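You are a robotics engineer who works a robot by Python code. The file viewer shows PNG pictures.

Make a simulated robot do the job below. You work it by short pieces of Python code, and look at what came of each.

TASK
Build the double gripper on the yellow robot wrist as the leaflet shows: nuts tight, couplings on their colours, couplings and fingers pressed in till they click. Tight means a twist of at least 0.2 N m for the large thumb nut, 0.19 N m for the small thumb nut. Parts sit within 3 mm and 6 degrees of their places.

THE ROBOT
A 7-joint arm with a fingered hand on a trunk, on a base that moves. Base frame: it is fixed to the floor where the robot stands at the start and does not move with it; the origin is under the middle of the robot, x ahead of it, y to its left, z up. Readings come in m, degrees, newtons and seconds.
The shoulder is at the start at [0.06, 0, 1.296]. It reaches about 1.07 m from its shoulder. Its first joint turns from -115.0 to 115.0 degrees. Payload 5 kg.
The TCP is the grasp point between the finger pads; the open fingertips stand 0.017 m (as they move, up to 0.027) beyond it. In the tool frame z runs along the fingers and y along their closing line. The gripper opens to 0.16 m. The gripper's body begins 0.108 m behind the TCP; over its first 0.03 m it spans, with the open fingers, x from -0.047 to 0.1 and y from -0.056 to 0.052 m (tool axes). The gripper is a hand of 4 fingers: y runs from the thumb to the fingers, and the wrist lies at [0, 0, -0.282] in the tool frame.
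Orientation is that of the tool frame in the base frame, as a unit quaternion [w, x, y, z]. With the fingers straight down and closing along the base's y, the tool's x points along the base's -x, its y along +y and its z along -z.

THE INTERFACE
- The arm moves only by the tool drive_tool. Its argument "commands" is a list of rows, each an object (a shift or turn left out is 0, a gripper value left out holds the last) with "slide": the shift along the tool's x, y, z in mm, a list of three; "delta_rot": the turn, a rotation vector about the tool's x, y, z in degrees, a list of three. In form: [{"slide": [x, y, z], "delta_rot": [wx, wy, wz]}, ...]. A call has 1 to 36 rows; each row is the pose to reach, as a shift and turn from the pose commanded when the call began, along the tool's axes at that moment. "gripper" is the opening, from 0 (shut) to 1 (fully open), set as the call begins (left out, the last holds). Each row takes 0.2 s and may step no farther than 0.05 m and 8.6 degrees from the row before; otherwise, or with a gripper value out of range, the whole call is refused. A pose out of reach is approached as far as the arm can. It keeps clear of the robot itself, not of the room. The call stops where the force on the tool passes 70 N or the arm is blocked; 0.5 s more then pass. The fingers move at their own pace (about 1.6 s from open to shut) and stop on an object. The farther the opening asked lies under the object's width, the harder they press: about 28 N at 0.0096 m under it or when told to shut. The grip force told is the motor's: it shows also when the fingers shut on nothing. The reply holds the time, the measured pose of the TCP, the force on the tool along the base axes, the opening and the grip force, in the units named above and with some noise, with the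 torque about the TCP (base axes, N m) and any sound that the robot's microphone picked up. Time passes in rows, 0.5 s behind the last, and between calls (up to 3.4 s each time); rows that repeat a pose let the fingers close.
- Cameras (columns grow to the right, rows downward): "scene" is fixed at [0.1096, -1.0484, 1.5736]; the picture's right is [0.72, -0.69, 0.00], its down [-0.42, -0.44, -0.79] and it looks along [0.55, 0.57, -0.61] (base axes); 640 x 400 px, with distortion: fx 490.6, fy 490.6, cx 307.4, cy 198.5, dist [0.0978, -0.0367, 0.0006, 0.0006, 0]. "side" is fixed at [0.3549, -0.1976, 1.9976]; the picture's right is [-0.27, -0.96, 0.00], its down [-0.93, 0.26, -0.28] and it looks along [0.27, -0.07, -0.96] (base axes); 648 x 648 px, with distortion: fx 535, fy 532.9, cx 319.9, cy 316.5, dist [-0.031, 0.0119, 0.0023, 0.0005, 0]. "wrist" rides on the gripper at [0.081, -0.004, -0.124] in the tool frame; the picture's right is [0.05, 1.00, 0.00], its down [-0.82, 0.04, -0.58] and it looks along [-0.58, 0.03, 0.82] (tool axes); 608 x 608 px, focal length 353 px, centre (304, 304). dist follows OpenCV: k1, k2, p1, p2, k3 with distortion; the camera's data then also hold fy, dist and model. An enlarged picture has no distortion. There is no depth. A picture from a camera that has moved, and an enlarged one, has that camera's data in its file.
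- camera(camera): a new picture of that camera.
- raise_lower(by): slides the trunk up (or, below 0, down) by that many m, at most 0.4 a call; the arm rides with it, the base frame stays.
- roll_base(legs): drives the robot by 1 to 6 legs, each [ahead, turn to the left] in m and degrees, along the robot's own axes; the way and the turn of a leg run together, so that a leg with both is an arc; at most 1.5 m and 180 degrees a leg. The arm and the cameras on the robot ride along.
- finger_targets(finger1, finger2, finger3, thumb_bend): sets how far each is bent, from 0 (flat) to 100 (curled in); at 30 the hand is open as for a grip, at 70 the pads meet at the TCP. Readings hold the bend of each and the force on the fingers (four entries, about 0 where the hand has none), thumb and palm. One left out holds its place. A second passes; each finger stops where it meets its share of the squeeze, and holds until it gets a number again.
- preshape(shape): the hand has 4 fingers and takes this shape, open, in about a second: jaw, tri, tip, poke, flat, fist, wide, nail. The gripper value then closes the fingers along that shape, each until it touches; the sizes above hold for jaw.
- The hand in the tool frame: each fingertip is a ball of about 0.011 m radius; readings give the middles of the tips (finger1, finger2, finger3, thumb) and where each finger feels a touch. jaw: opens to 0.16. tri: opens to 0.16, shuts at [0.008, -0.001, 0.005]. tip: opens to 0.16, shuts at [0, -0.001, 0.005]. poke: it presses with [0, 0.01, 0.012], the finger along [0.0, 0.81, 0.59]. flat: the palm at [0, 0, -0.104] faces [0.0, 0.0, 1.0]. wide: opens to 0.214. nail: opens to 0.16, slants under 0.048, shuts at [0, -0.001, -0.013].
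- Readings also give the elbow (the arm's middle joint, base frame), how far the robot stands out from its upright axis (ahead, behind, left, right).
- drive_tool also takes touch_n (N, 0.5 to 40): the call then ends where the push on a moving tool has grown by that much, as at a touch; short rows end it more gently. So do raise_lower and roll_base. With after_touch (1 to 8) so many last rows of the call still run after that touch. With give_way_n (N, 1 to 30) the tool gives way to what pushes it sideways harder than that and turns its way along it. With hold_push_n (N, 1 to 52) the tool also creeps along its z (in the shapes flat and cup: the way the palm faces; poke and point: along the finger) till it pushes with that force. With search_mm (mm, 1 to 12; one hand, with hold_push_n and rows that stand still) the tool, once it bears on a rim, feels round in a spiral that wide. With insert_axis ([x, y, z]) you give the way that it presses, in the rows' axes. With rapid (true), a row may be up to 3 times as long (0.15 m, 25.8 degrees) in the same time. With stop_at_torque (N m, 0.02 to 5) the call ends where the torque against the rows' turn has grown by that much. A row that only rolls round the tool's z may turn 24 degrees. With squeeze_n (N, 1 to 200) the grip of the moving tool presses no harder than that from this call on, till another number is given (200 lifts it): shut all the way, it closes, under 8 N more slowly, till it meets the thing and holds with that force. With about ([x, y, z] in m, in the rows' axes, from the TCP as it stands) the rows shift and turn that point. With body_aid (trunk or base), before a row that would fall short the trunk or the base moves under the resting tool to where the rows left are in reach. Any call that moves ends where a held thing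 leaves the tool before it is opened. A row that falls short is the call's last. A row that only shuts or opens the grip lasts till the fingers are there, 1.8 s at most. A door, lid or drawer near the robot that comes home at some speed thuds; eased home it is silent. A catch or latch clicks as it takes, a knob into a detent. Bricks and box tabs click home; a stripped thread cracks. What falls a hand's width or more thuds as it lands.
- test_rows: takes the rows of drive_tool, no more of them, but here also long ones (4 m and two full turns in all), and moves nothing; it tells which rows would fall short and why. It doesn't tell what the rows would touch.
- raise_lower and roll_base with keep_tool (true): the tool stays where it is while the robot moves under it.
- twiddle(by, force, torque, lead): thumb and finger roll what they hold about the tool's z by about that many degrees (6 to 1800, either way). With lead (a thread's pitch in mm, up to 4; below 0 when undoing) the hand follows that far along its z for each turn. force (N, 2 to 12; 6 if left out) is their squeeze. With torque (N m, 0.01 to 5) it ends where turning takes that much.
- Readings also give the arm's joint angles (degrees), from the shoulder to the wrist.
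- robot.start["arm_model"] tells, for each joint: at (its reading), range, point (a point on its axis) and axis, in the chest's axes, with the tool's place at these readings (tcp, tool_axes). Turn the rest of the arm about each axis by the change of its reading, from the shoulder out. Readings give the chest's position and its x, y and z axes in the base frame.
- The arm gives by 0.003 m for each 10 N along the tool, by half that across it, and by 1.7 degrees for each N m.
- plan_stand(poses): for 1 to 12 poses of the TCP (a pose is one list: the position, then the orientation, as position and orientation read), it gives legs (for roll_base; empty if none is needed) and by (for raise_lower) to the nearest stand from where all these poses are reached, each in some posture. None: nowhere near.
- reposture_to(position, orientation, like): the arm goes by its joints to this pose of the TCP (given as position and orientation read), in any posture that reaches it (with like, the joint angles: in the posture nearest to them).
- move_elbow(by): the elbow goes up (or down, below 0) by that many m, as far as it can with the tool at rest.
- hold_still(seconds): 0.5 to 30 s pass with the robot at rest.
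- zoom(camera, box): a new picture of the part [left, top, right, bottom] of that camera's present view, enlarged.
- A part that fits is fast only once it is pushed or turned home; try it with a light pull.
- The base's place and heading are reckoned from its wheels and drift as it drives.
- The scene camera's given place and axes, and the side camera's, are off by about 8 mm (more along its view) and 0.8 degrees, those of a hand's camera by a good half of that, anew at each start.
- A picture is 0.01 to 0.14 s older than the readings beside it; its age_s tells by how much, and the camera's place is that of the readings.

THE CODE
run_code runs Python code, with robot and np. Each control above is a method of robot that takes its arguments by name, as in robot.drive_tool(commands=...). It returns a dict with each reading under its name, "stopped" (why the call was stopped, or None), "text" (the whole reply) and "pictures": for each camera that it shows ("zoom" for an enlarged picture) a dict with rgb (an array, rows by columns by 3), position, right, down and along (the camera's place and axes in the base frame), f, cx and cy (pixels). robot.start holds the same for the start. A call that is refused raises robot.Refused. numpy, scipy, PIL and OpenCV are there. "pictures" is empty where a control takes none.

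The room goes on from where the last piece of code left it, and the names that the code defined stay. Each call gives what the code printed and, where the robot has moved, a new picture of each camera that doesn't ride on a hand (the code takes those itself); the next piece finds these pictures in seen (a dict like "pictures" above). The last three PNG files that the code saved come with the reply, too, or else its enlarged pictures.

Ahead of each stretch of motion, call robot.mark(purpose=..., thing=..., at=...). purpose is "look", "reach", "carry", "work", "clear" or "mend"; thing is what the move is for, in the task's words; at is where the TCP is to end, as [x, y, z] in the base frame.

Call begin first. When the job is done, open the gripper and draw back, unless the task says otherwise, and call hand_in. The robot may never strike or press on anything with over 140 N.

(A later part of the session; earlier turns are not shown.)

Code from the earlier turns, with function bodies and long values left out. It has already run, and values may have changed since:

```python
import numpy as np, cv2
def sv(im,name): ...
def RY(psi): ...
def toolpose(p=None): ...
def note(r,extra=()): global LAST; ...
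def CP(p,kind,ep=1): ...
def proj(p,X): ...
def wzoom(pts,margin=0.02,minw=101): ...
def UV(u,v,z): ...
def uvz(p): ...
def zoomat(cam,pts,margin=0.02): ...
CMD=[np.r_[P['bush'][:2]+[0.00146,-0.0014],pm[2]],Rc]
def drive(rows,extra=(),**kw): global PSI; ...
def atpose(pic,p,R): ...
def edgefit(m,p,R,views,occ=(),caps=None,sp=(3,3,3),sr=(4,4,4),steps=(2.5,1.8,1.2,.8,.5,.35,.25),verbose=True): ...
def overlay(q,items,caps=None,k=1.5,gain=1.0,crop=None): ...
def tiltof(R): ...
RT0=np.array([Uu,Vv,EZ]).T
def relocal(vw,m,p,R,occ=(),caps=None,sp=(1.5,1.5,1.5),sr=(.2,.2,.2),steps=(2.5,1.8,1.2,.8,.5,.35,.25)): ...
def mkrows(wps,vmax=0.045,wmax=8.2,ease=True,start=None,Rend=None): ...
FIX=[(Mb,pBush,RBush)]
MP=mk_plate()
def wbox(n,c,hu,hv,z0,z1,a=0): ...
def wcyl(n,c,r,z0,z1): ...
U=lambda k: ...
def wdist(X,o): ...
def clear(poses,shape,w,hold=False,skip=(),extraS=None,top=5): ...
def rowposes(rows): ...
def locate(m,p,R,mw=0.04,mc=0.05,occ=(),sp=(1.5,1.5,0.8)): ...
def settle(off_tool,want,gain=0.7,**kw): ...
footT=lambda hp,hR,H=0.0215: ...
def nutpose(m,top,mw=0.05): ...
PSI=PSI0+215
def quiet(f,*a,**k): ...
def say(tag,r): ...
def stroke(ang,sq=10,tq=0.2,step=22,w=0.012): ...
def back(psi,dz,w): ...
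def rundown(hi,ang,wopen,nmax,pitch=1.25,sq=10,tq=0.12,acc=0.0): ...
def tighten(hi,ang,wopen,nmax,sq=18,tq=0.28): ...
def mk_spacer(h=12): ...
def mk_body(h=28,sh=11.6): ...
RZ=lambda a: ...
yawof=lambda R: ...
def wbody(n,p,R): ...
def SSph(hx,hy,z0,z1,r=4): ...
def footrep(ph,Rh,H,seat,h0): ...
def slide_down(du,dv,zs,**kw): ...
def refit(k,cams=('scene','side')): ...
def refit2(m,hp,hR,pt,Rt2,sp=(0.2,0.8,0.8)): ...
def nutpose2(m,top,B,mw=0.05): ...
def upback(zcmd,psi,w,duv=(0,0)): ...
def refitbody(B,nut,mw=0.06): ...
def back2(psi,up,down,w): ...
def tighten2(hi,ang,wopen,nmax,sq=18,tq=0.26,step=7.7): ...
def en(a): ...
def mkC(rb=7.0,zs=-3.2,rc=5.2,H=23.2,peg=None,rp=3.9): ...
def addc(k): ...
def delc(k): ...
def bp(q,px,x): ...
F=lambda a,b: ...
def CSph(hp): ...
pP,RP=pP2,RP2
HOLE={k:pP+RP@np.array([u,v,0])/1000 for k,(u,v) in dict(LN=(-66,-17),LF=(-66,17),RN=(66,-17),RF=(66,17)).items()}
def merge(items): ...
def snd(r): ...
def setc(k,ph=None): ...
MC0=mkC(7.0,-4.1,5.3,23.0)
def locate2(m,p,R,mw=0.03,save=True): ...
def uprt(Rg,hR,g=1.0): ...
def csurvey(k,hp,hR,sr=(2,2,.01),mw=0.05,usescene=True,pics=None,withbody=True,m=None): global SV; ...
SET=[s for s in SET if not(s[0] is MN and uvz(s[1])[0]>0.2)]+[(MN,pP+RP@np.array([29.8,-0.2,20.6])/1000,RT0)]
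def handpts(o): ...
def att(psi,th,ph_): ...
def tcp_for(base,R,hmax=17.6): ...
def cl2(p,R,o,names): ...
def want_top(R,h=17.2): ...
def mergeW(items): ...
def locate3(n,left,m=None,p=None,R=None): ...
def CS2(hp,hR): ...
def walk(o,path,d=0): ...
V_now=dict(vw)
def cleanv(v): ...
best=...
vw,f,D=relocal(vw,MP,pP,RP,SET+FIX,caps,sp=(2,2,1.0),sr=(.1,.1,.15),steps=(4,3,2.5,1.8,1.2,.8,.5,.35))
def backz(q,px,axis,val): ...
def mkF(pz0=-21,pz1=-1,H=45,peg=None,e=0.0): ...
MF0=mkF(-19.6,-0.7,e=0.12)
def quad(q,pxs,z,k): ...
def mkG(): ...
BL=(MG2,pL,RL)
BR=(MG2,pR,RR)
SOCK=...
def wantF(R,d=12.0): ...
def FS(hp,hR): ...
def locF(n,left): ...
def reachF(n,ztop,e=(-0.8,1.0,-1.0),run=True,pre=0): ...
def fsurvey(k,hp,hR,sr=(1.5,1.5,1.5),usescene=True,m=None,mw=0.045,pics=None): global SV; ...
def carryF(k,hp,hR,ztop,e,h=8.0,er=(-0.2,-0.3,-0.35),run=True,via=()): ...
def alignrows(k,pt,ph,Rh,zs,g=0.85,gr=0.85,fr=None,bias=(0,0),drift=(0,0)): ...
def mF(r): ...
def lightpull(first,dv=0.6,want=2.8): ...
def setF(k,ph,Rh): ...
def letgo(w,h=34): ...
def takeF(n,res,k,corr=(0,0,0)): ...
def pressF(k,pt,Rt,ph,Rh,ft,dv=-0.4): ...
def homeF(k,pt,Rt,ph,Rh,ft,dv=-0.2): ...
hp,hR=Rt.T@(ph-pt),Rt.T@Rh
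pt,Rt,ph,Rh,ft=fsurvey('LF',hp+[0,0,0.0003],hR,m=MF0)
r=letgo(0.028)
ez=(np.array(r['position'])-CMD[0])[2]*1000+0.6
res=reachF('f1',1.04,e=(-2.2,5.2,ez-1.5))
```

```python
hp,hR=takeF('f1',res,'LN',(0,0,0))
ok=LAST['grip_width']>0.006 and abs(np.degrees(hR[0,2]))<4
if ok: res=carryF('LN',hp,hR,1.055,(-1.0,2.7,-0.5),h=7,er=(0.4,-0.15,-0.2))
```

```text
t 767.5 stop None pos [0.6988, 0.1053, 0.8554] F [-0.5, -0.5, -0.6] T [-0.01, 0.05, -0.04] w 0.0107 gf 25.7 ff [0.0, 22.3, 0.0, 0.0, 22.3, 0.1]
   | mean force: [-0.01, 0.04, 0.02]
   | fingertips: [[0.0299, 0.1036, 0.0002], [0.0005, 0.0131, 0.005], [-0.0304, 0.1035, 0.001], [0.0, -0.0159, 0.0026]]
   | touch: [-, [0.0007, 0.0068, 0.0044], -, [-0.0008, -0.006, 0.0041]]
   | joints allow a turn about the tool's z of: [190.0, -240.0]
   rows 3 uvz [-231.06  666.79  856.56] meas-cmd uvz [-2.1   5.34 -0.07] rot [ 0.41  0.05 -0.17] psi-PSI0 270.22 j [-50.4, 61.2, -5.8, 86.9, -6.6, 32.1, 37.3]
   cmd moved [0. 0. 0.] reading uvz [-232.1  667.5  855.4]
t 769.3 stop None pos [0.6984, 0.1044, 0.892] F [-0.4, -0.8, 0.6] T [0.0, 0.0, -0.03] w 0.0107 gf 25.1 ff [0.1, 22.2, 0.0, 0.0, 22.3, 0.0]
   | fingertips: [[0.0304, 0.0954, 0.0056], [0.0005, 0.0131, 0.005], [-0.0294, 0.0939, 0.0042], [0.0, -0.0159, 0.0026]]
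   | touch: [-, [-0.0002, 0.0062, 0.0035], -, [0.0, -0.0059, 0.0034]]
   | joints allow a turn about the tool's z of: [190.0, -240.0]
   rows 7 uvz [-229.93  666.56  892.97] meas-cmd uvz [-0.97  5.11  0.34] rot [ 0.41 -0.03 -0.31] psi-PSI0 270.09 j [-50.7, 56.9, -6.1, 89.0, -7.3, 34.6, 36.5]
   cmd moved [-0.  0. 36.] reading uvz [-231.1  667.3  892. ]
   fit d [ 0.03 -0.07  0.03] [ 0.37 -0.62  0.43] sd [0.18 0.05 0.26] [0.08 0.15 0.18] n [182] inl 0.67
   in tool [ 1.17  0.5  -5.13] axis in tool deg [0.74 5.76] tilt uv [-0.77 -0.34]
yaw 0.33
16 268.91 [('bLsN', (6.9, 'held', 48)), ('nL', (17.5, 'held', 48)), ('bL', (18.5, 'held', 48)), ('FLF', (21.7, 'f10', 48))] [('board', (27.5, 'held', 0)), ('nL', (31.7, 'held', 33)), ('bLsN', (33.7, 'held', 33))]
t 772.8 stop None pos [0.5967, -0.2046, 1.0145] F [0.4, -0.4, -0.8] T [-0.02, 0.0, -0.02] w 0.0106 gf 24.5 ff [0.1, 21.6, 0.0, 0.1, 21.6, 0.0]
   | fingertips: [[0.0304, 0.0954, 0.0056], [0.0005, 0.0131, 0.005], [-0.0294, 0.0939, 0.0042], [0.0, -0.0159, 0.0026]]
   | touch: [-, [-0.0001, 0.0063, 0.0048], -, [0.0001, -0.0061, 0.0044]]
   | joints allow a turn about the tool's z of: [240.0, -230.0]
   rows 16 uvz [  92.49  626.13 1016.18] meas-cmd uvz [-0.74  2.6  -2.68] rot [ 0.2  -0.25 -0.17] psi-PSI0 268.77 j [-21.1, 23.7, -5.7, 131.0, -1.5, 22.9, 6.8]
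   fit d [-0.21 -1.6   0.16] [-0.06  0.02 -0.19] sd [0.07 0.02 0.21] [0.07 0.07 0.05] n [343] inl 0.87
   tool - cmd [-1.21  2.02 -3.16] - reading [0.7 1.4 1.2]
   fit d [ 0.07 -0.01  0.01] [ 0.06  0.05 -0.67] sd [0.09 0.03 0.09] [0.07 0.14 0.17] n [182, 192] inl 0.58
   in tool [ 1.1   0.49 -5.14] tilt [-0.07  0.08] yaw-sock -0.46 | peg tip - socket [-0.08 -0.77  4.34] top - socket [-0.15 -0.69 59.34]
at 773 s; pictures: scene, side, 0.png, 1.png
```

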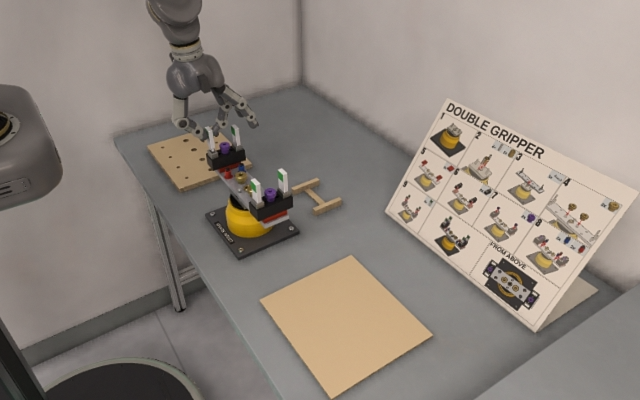

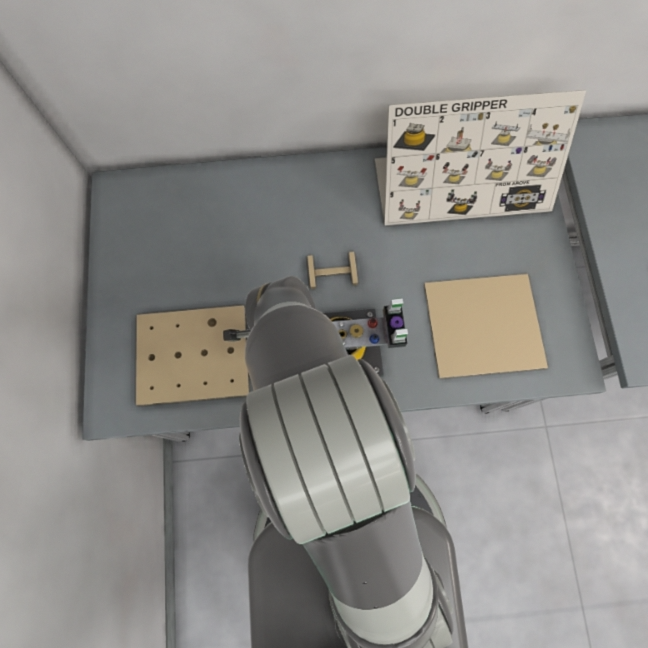

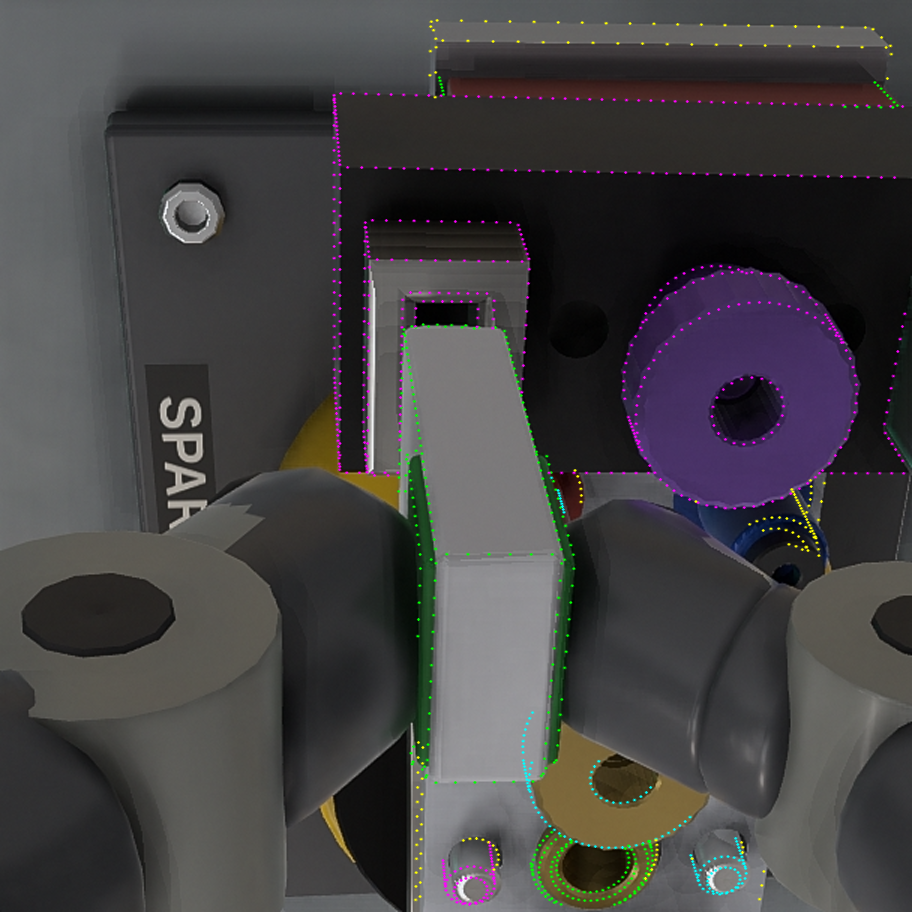

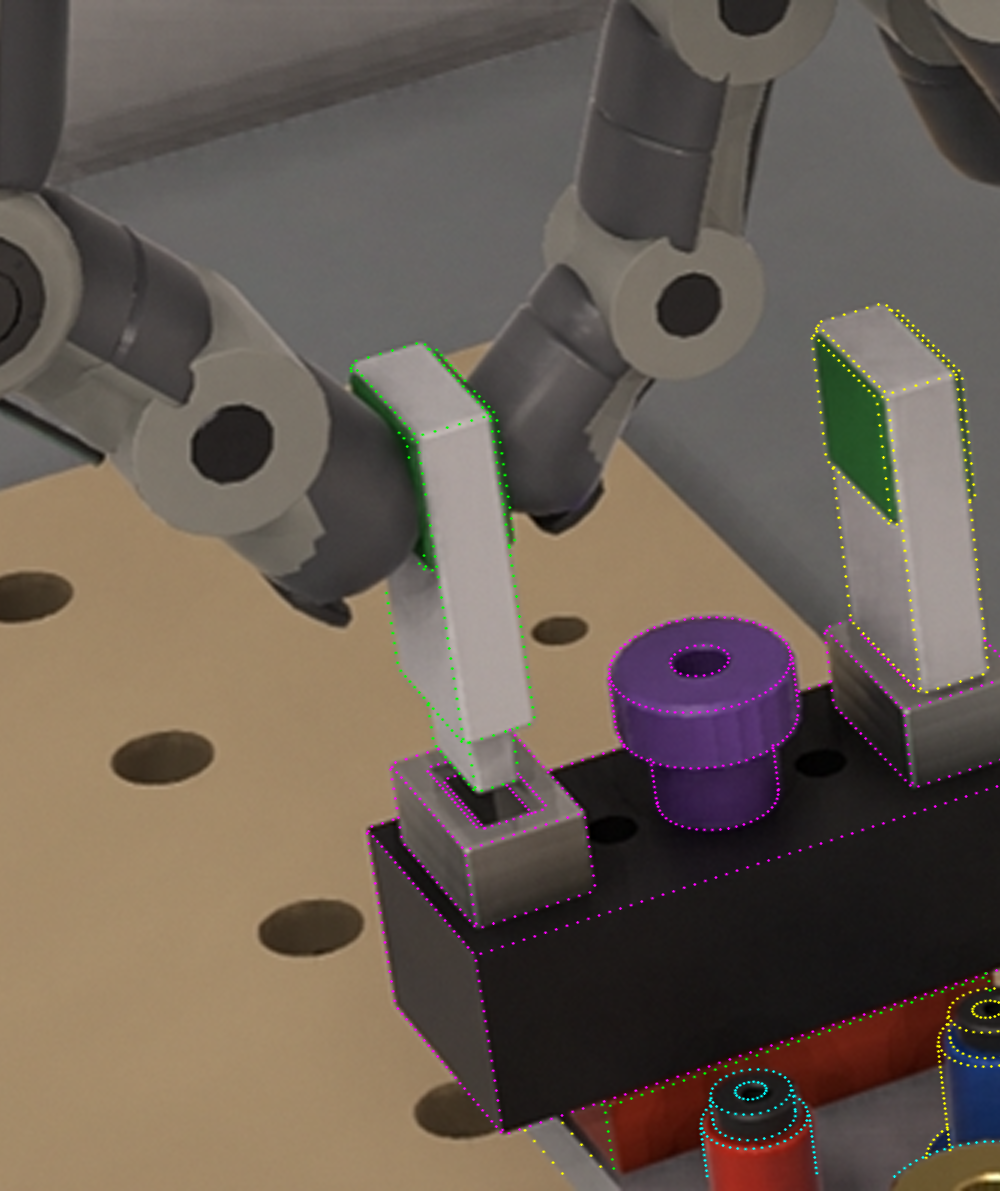

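```python
pt,Rt,ph,Rh,ft=res;hp,hR=Rt.T@(ph-pt),Rt.T@Rh
r=drive(alignrows('LN',pt,ph,Rh,[3,1.2,-0.7,-2.2],g=0.8,gr=0.6,bias=(0.15,-0.15)),('touch',),touch_n=5);print(snd(r))
pt,Rt,ph,Rh,ft=fsurvey('LN',hp,hR)
```

```text
shift [ 0.12  0.73 -4.34] turn [0.05 0.04 0.27]
t 773.9 stop None pos [0.5979, -0.2071, 1.0091] F [0.0, 0.6, -1.4] T [-0.01, 0.01, -0.01] w 0.0106 gf 25.0 ff [0.1, 21.6, 0.1, 0.0, 21.6, 0.0]
   | touch: [-, [-0.0001, 0.0063, 0.0038], -, [0.001, -0.0055, 0.0038]]
   | joints allow a turn about the tool's z of: [240.0, -230.0]
   rows 4 uvz [  92.59  625.62 1009.03] meas-cmd uvz [-0.89  1.65 -3.29] rot [ 0.44  0.24 -0.49] psi-PSI0 268.66 j [-20.0, 24.3, -4.9, 131.4, -0.5, 21.3, 6.2]
[]
   fit d [ 0.32 -0.3  -0.43] [-0.11  0.08 -0.23] sd [0.06 0.02 0.16] [0.06 0.07 0.05] n [342] inl 0.87
   tool - cmd [-0.21  1.66 -1.68] - reading [-0.29 -0.17  1.53]
   fit d [0.14 0.03 0.14] [0.   0.29 0.22] sd [0.08 0.03 0.1 ] [0.07 0.14 0.16] n [183, 194] inl 0.62
   in tool [ 0.96  0.54 -5.27] tilt [ 0.68 -0.27] yaw-sock -0.24 | peg tip - socket [ 0.62 -0.36 -0.58] top - socket [ 1.28 -0.62 54.42]
at 774 s; pictures: scene, side, 0.png, 1.png
```

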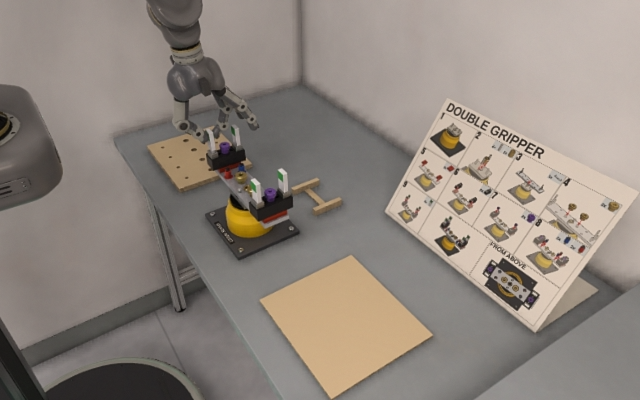

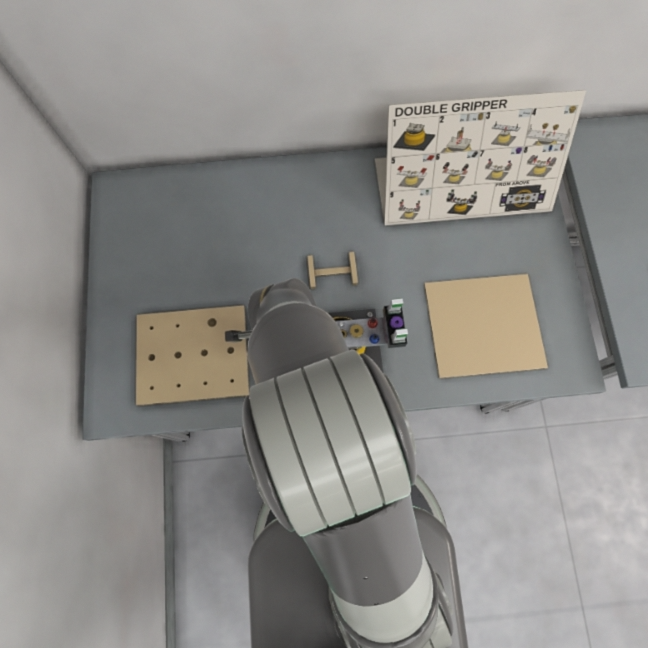

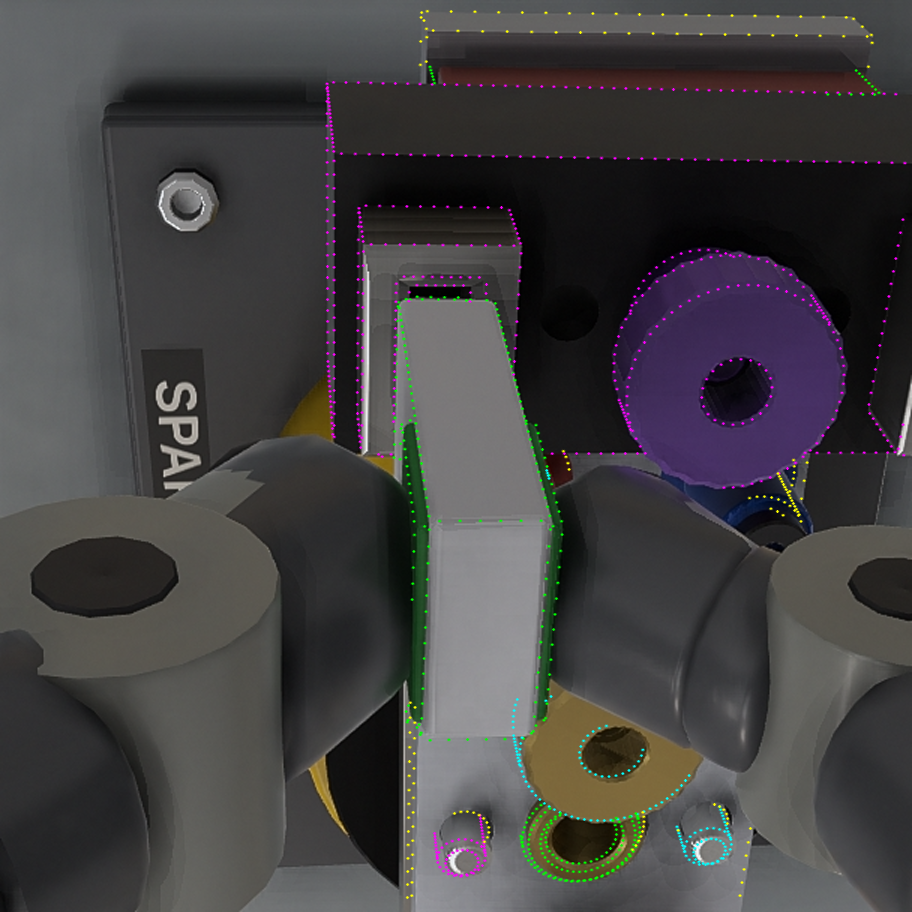

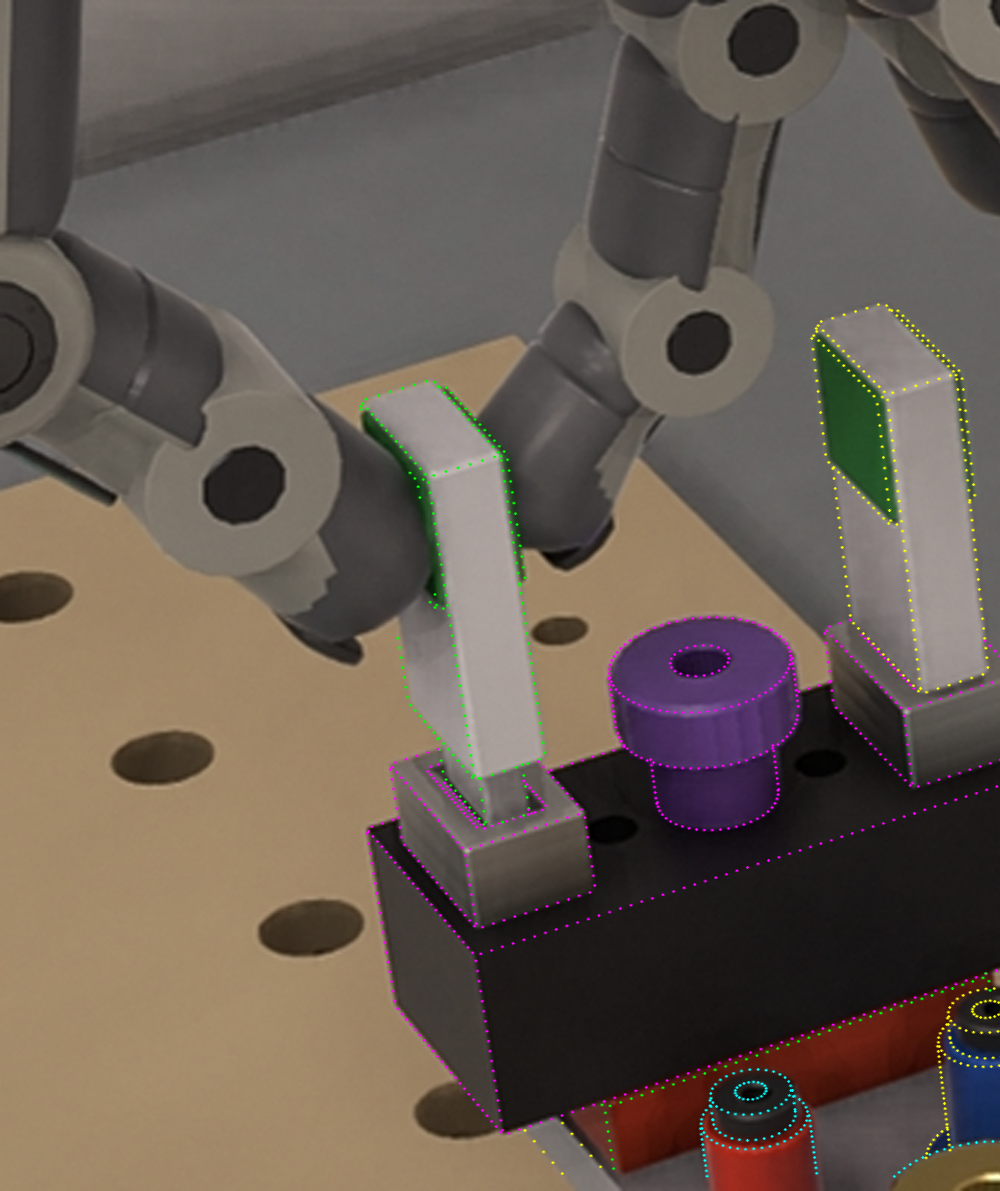

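```python
pt,Rt,ph,Rh,ft=homeF('LN',pt,Rt,ph,Rh,ft,dv=-0.05);print(LAST['stopped'],LAST['ft_force'])
```

```text
t 776.0 stop None pos [0.5992, -0.2049, 1.0003] F [-4.8, 0.9, 25.3] T [0.0, 0.05, 0.02] w 0.0114 gf 26.6 ff [0.1, 28.6, 0.0, 0.0, 33.7, 0.0]
   | fingertips: [[0.0304, 0.0954, 0.0056], [0.0005, 0.0131, 0.005], [-0.0294, 0.0939, 0.0042], [-0.0003, -0.015, 0.0019]]
   | touch: [-, [0.0002, 0.0057, 0.0047], -, [-0.0002, -0.0056, 0.003]]
   | joints allow a turn about the tool's z of: [240.0, -230.0]
   | heard: snap
   rows 9 uvz [ 91.27 625.47 999.78] meas-cmd uvz [-1.18  1.05  5.89] rot [ 0.78  0.27 -0.52] psi-PSI0 268.63 j [-19.7, 26.0, -4.5, 131.2, 0.3, 19.4, 6.6]
   cmd moved [ -1.02   0.44 -18.42] reading uvz [  91.2  626.7 1000.3]
['heard: snap']
   fit d [-0.47  0.51 -0.83] [-0.02  0.02 -0.38] sd [0.07 0.03 0.19] [0.07 0.07 0.06] n [274] inl 0.92
   tool - cmd [-0.39  1.28  6.47] - reading [ 0.91 -0.98  0.06]
   fit d [-0.1   0.54  0.19] [-0.42 -0.55 -0.  ] sd [0.08 0.03 0.11] [0.07 0.16 0.17] n [177, 158] inl 0.62
   in tool [ 1.06  1.09 -6.8 ] tilt [ 0.23 -0.08] yaw-sock -0.12 | peg tip - socket [-0.19 -0.12 -9.26] top - socket [ 0.03 -0.19 45.74]
first 9.256051352606997
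t 777.1 stop None pos [0.5991, -0.2052, 1.0011] F [-3.3, 0.3, 3.4] T [0.0, 0.05, -0.01] w 0.0109 gf 26.5 ff [0.1, 25.2, 0.0, 0.1, 28.2, 0.1]
   | mean force: [-3.29, 0.18, 3.84]
   | touch: [-, [-0.0001, 0.0061, 0.0045], -, [0.0002, -0.0064, 0.0046]]
   | joints allow a turn about the tool's z of: [240.0, -230.0]
   rows 5 uvz [  91.94  626.31 1002.32] meas-cmd uvz [-0.52  1.69 -0.83] rot [ 0.44  0.24 -0.43] psi-PSI0 268.73 j [-19.9, 25.7, -4.6, 131.1, 0.0, 20.1, 6.5]
   cmd moved [-0.    0.2   9.26] reading uvz [  91.5  626.6 1001.1]
   mean [-3.29  0.18  3.84] []
t 778.0 stop None pos [0.5992, -0.2052, 1.0015] F [-2.7, 0.0, -1.7] T [-0.01, 0.01, 0.01] w 0.0106 gf 26.9 ff [0.0, 23.2, 0.1, 0.0, 25.8, 0.1]
   | mean force: [-2.98, -0.61, -2.25]
   | touch: [-, [-0.0005, 0.0055, 0.0044], -, [0.0002, -0.0059, 0.0042]]
   | joints allow a turn about the tool's z of: [240.0, -230.0]
   rows 4 uvz [  91.96  626.41 1002.74] meas-cmd uvz [-0.5   1.79 -2.41] rot [ 0.36  0.21 -0.43] psi-PSI0 268.73 j [-20.0, 25.7, -4.7, 131.0, -0.1, 20.4, 6.5]
   cmd moved [0. 0. 2.] reading uvz [  91.5  626.7 1001.5]
   rise 11.26 mean [-2.98 -0.61 -2.25] []
   fit d [-0.32  0.25  0.9 ] [ 0.01  0.05 -0.26] sd [0.08 0.03 0.23] [0.06 0.07 0.06] n [277] inl 0.9
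   tool - cmd [-0.39  1.44 -3.3 ] - reading [ 0.61 -0.67  0.35]
   fit d [-0.04 -0.55 -0.19] [ 0.44 -0.06 -0.07] sd [0.09 0.03 0.11] [0.08 0.16 0.17] n [177, 160] inl 0.6
   in tool [ 1.09  0.52 -5.37] tilt [ 0.07 -0.07] yaw-sock -0.22 | peg tip - socket [-0.12 -0.13 -9.26] top - socket [-0.06 -0.19 45.74]
None [-2.7, 0.0, -1.7]
at 778 s; pictures: scene, side, 0.png, 1.png
```

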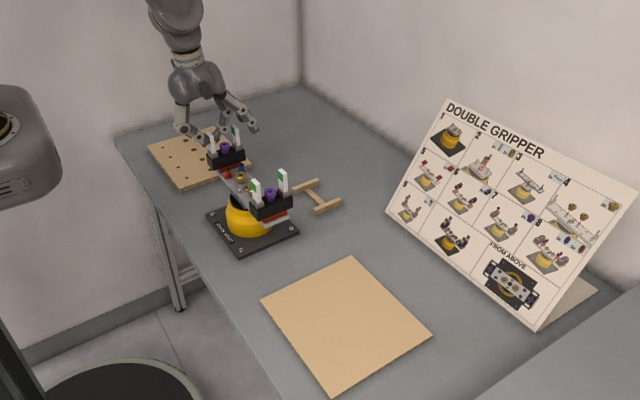

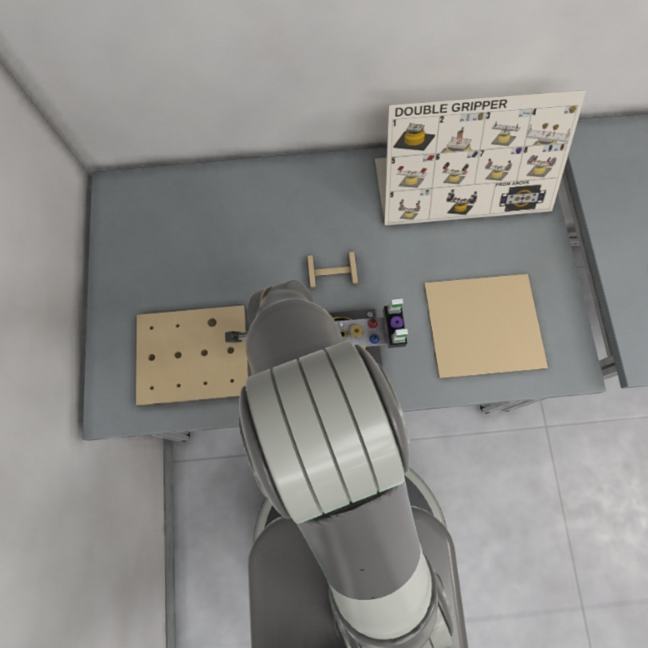

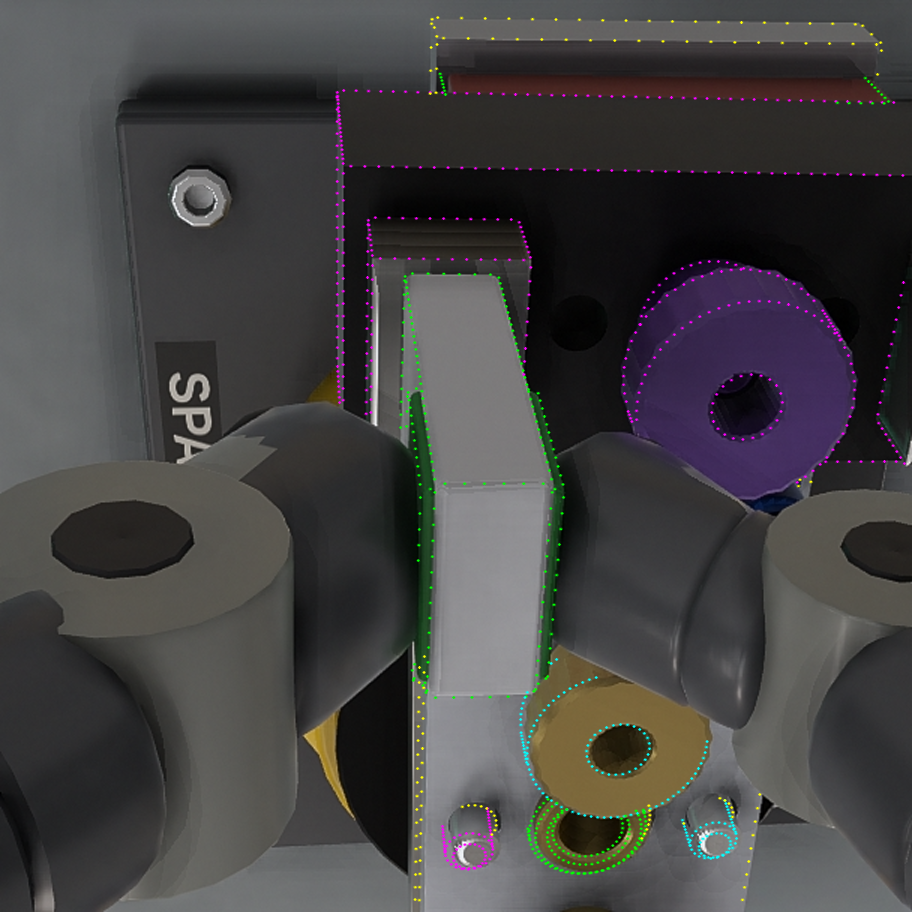

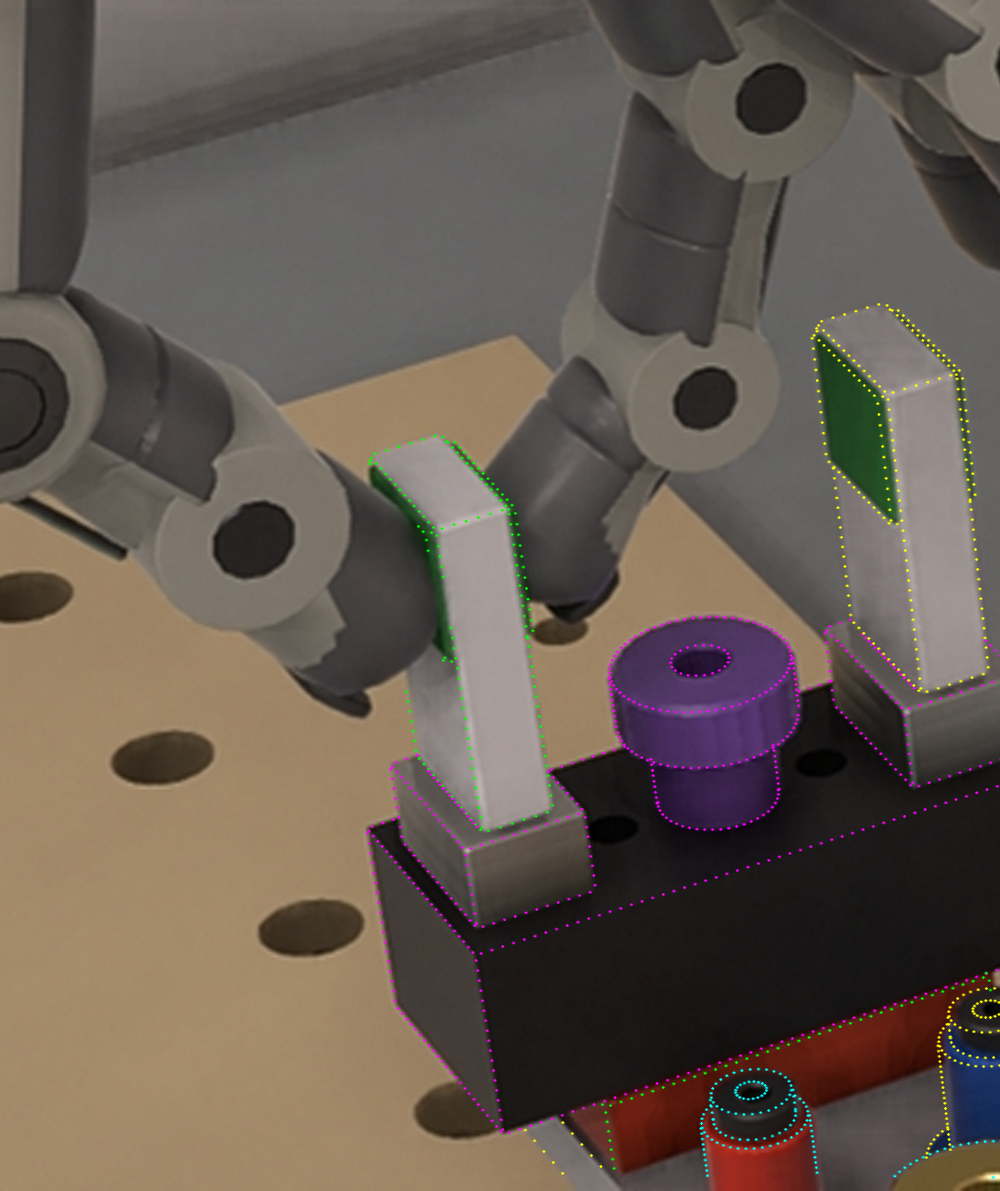

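```python
setF('LN',ph,Rh);print(clear([(pt,Rt)],'tip',0.022,False,skip=('FLN',),top=2))
r=letgo(0.022,h=50)
tg=UV(-40,600,1130)/1000
rows=mkrows([(CMD[0]+[0,0,0.045],PSI),(tg,PSI)],0.04,8,True,start=tuple(CMD),Rend=RY(PSI))
c=clear(rowposes(rows),'tip',0.16,False,top=3);print(len(rows),c)
if c[0][1][0]>15:
    robot.mark(purpose='clear',thing='double gripper',at=[float(x) for x in tg])
    r=drive(rows,(),gripper=1.0);print(snd(r))
    c0=pP+[0,0,0.04]
    zc=zoomat('scene',[BL[1]+[0,0,0.06],BR[1]-[0,0,0.05]],0.05);sv(cv2.resize(zc['rgb'],None,fx=2.4,fy=2.4,interpolation=cv2.INTER_CUBIC),'0.png')
    zs=zoomat('side',[BL[1],BR[1]],0.04);sv(cv2.resize(zs['rgb'],None,fx=2,fy=2,interpolation=cv2.INTER_CUBIC)[330:970],'1.png')
    z=wzoom([BL[1]+[0,0,0.05],BR[1]+[0,0,0.05],BL[1]-[0,0,0.04]],0.05);sv(cv2.resize(z['rgb'],None,fx=1.6,fy=1.6,interpolation=cv2.INTER_CUBIC),'2.png')
```

```text
[('FLF', (8.1, 'f21', 0)), ('nL', (14.3, 'nail1', 0))]
t 780.2 stop None pos [0.6001, -0.2051, 1.0536] F [0.2, -0.7, -0.8] T [-0.01, -0.05, -0.01] w 0.022 gf 0.1 ff [0.0, 0.1, 0.1, 0.0, 0.0, 0.0]
   | fingertips: [[0.03, 0.1238, -0.015], [-0.0001, 0.0217, 0.0054], [-0.0292, 0.1246, -0.0145], [0.0003, -0.0232, 0.0037]]
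   | joints allow a turn about the tool's z of: [260.0, -220.0]
   rows 6 uvz [  91.78  626.31 1052.81] meas-cmd uvz [-0.68  1.7  -2.34] rot [ 0.62  0.21 -0.38] psi-PSI0 268.78 j [-21.4, 18.4, -6.2, 130.8, -3.7, 28.8, 5.7]
   cmd moved [ 0. -0. 50.] reading uvz [  91.2  627.6 1053.6]
[]
8 [('FLF', (42.1, 'f20', 0)), ('FLN', (79.6, 'th0', 0)), ('bLsF', (85.7, 'f20', 0))]
t 782.2 stop None pos [0.5987, -0.0694, 1.1284] F [0.5, 0.4, -0.3] T [-0.01, 0.02, 0.04] w 0.1586 gf 0.0 ff [0.0, 0.1, 0.1, 0.0, 0.0, 0.1]
   | joints allow a turn about the tool's z of: [270.0, -220.0]
   rows 8 uvz [ -41.48  600.77 1130.22] meas-cmd uvz [-1.48  0.77  0.22] rot [ 0.56  0.01 -0.16] psi-PSI0 269.01 j [-35.3, 15.7, -2.7, 118.7, -13.1, 52.4, 18.6]
[]
at 782 s; pictures: scene, side, 0.png, 1.png, 2.png
```

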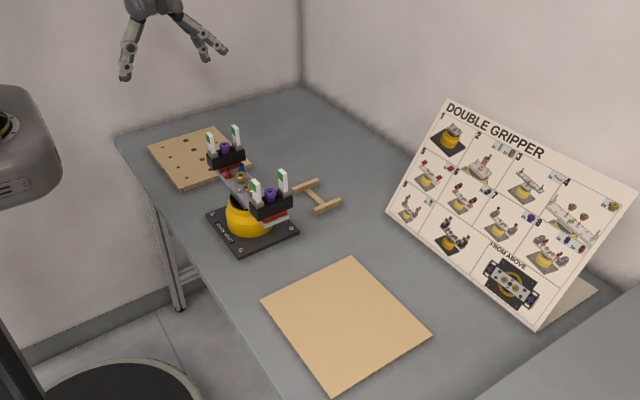

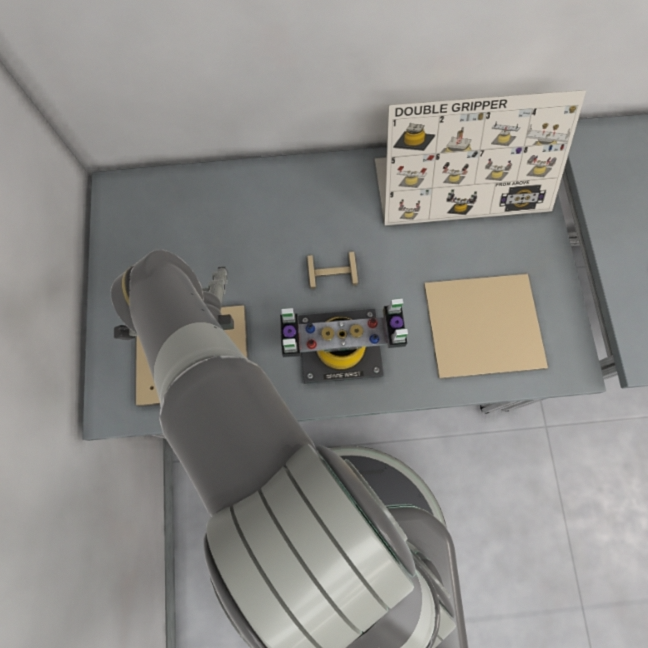

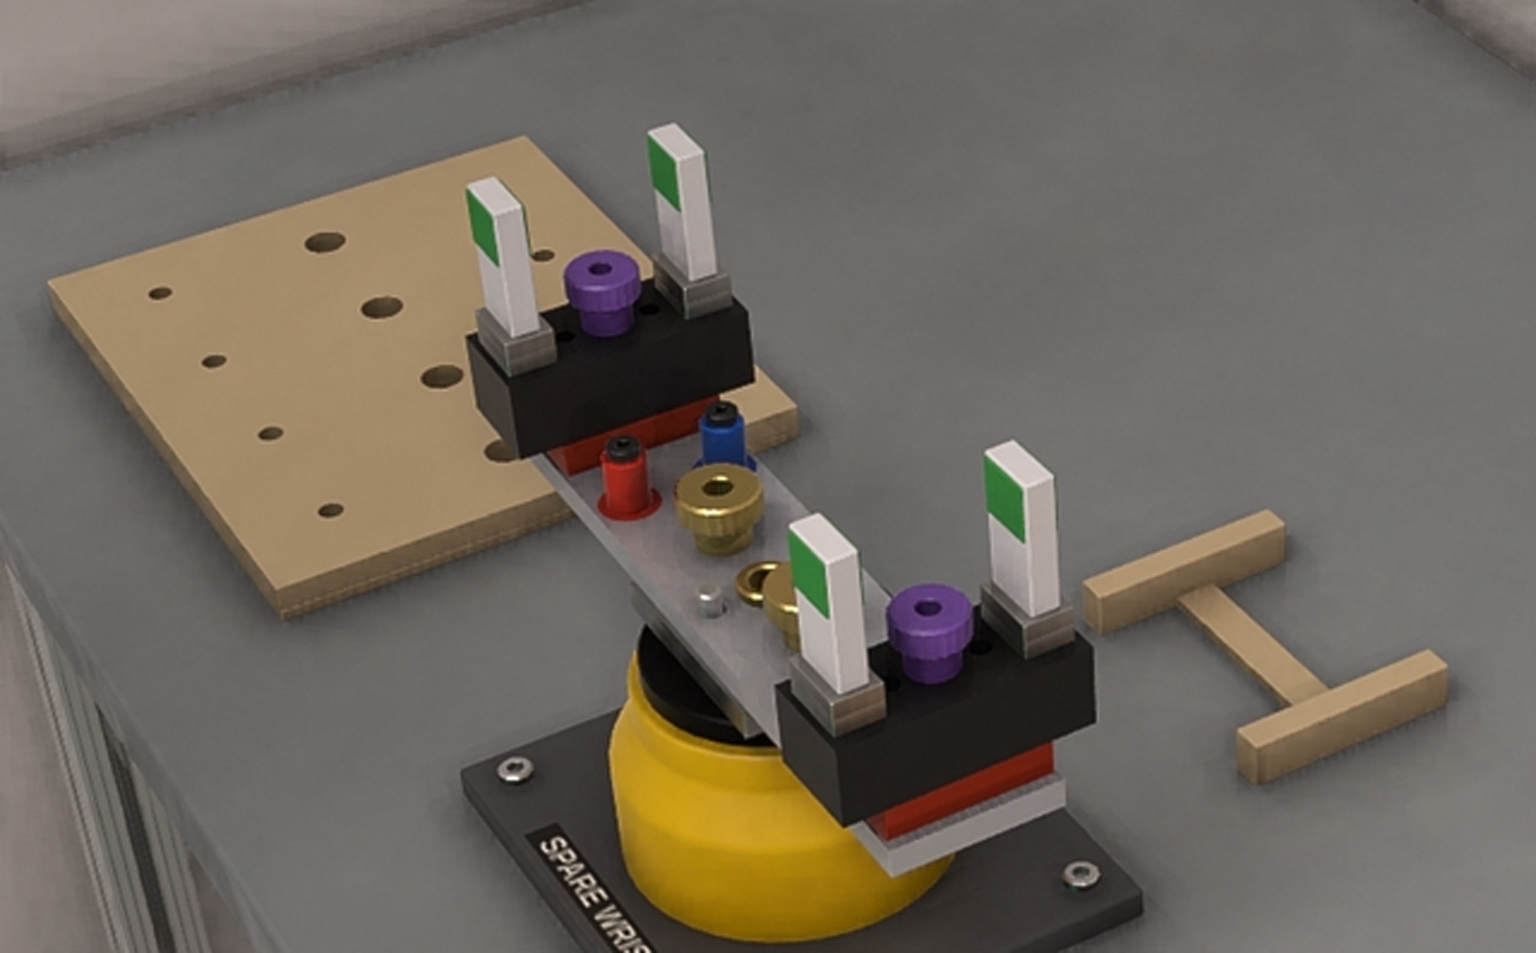

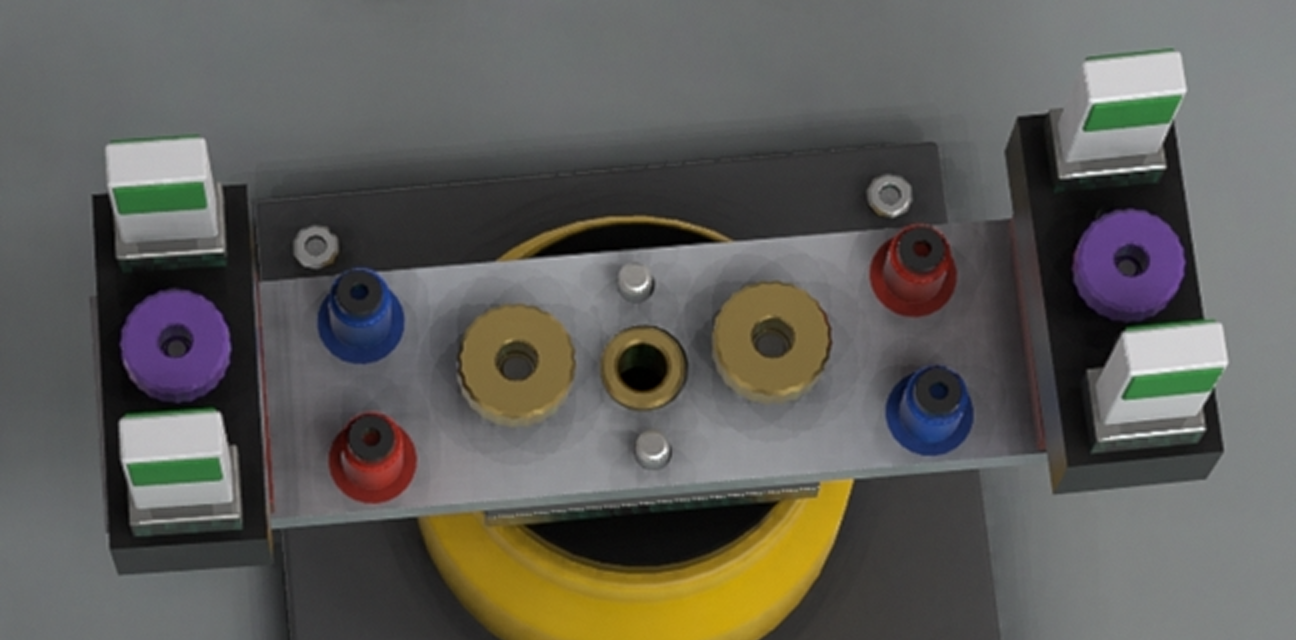

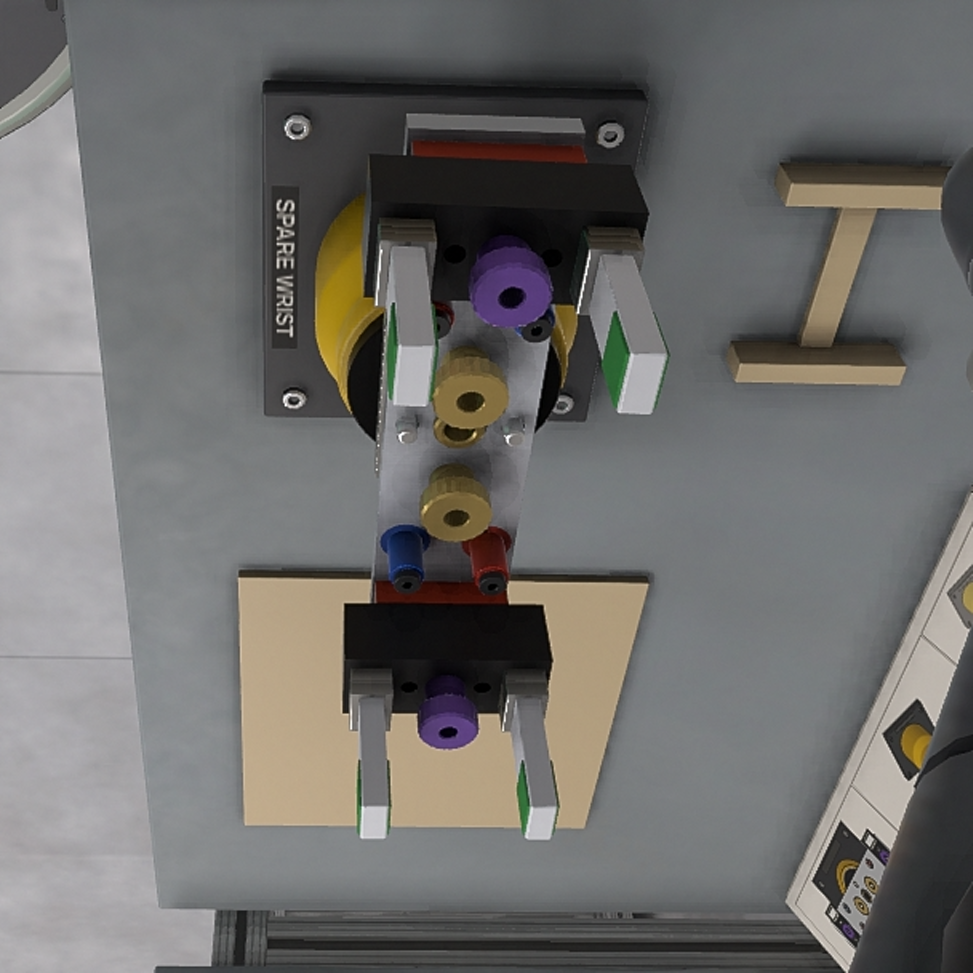

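```python
pt,Rt=toolpose();caps=None
oth=SET+FIX
def reg(v,sp): return quiet(relocal,v,merge([(MP,pP,RP),BL,BR]),pP,RP,oth+[(MP,pP,RP)],None,sp=sp,sr=(.05,.05,.1),steps=(3,2,1.2,.8,.5,.35))[0]
for side,B in(('L',BL),('R',BR)):
    c=0.5*(HOLE[side+'N']+HOLE[side+'F'])+[0,0,0.012]
    v_s=reg(CP(zoomat('side',[c,B[1]],0.045),'side'),(1,1,.4));v_c=reg(CP(zoomat('scene',[B[1]+[0,0,0.015]],0.06),'scene'),(.6,.6,.6))
    v_w=reg(atpose(wzoom([c],0.06),pt,Rt),(2,2,1))
    for t in 'NF':
        k=side+t;occ=[s for s in oth if np.linalg.norm(s[1]-HOLE[k]-[0,0,0.023])>0.005]
        ph,Rh=quiet(edgefit,MC0,HOLE[k]+[0,0,0.0233],RT0,[v_s,v_c] if side=='L' else [v_s,v_w],occ,None,sp=(1,1,1.5),sr=(3,3,.01));print('coupling',k,'top off',(uvz(ph-HOLE[k])*1000-[0,0,23]).round(1),'tilt',tiltof(Rh))
        p0=SOCK[k][0]+[0,0,0.0455];occ=[s for s in oth if np.linalg.norm(s[1]-p0)>0.005]
        ph,Rh=quiet(edgefit,MF0,p0,SOCK[k][1],[v_s,v_c],occ,None,sp=(1,1,1.5),sr=(2,2,1));print('finger  ',k,'top off',(uvz(ph-SOCK[k][0])*1000-[0,0,45]).round(1),'tilt',tiltof(Rh))
sv(overlay(v_w,[(MP,pP,RP)]+oth,None,k=1.8),'0.png')
```

```text
coupling LN top off [ 0.3  0.1 -0. ] tilt [0.04 0.51]
finger   LN top off [ 0.1 -0.3  0.9] tilt [ 0.09 -0.23]
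coupling LF top off [ 0.2  1.  -0.3] tilt [ 2.54 -0.61]
finger   LF top off [ 0.4 -0.4  0.9] tilt [ 0.08 -0.36]
coupling RN top off [-0.1 -0.5 -0.2] tilt [-1.01 -1.75]
finger   RN top off [-0.  -0.2  0.5] tilt [-0.1  -0.29]
coupling RF top off [-0.1 -0.  -0.1] tilt [-0.31  0.7 ]
finger   RF top off [ 0.1 -0.3  0.5] tilt [-0.08 -0.42]
at 782 s; pictures: 0.png
```

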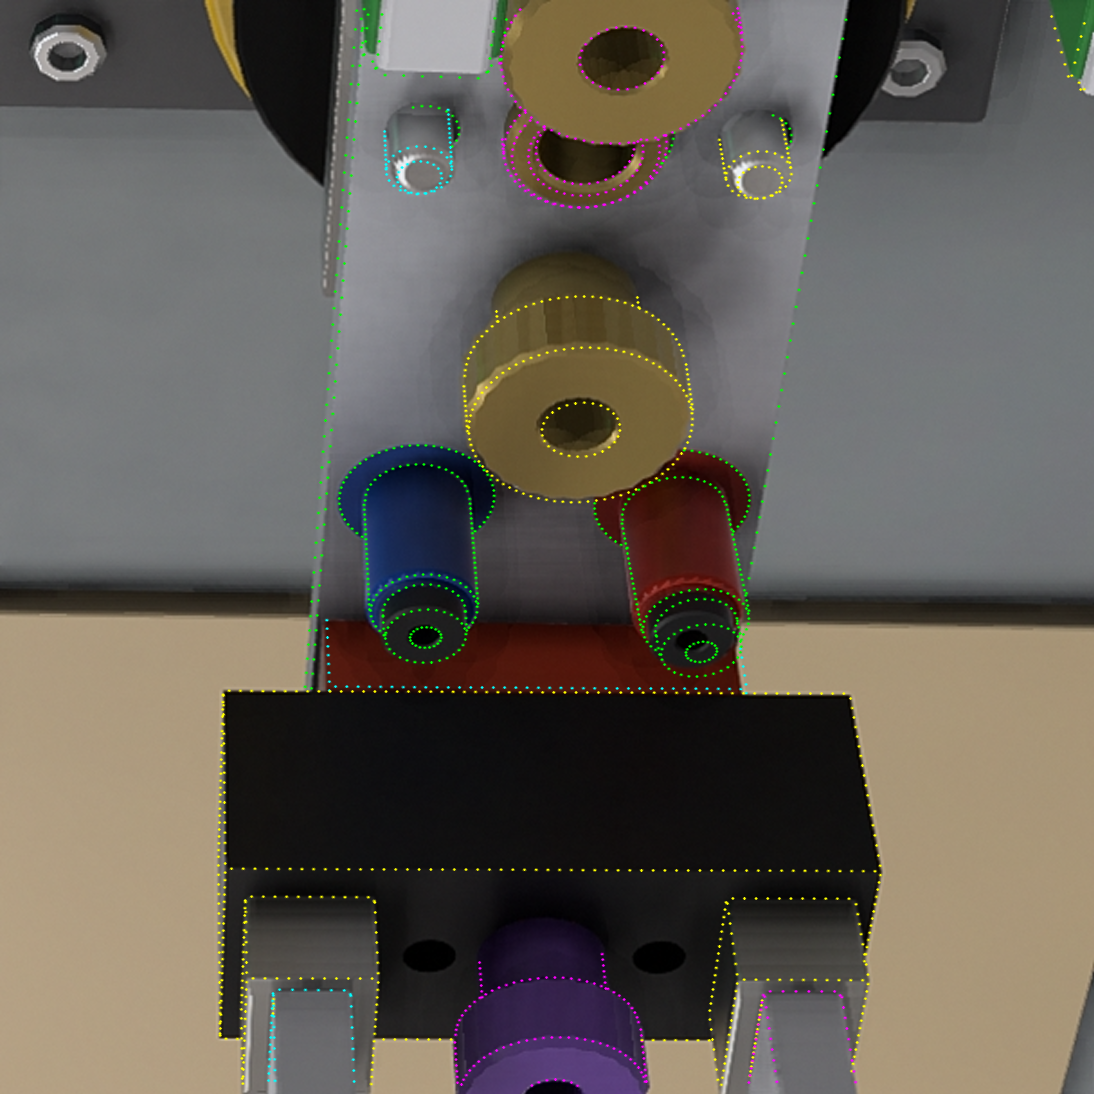

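```python
nom=(MC0,HOLE['RF']+[0,0,0.023],RT0)
ims=[]
for nm,v in(('after press 1',V_now),('after press 2',vw)):
    print(nm,(uvz(np.array(v['position']))*1000).round(1),v['f'])
    v=cleanv(v);c=proj(v,(HOLE['RF']+[0,0,0.011])[None])[0];k=5
    x0,y0=int(c[0]-65),int(c[1]-60)
    for it in(nom,best):
        im=overlay(v,[(MP,pP,RP),it],None,k=k,gain=2.0);ims.append(im[y0*k:(y0+105)*k,x0*k:(x0+130)*k])
sv(np.vstack([np.hstack(ims[:2]),np.hstack(ims[2:])]),'0.png')
```

```text
after press 1 [ 182.   671.1 1077.5] 1063.0
after press 2 [ 184.8  669.5 1077.3] 1052.6
at 782 s; pictures: 0.png
```

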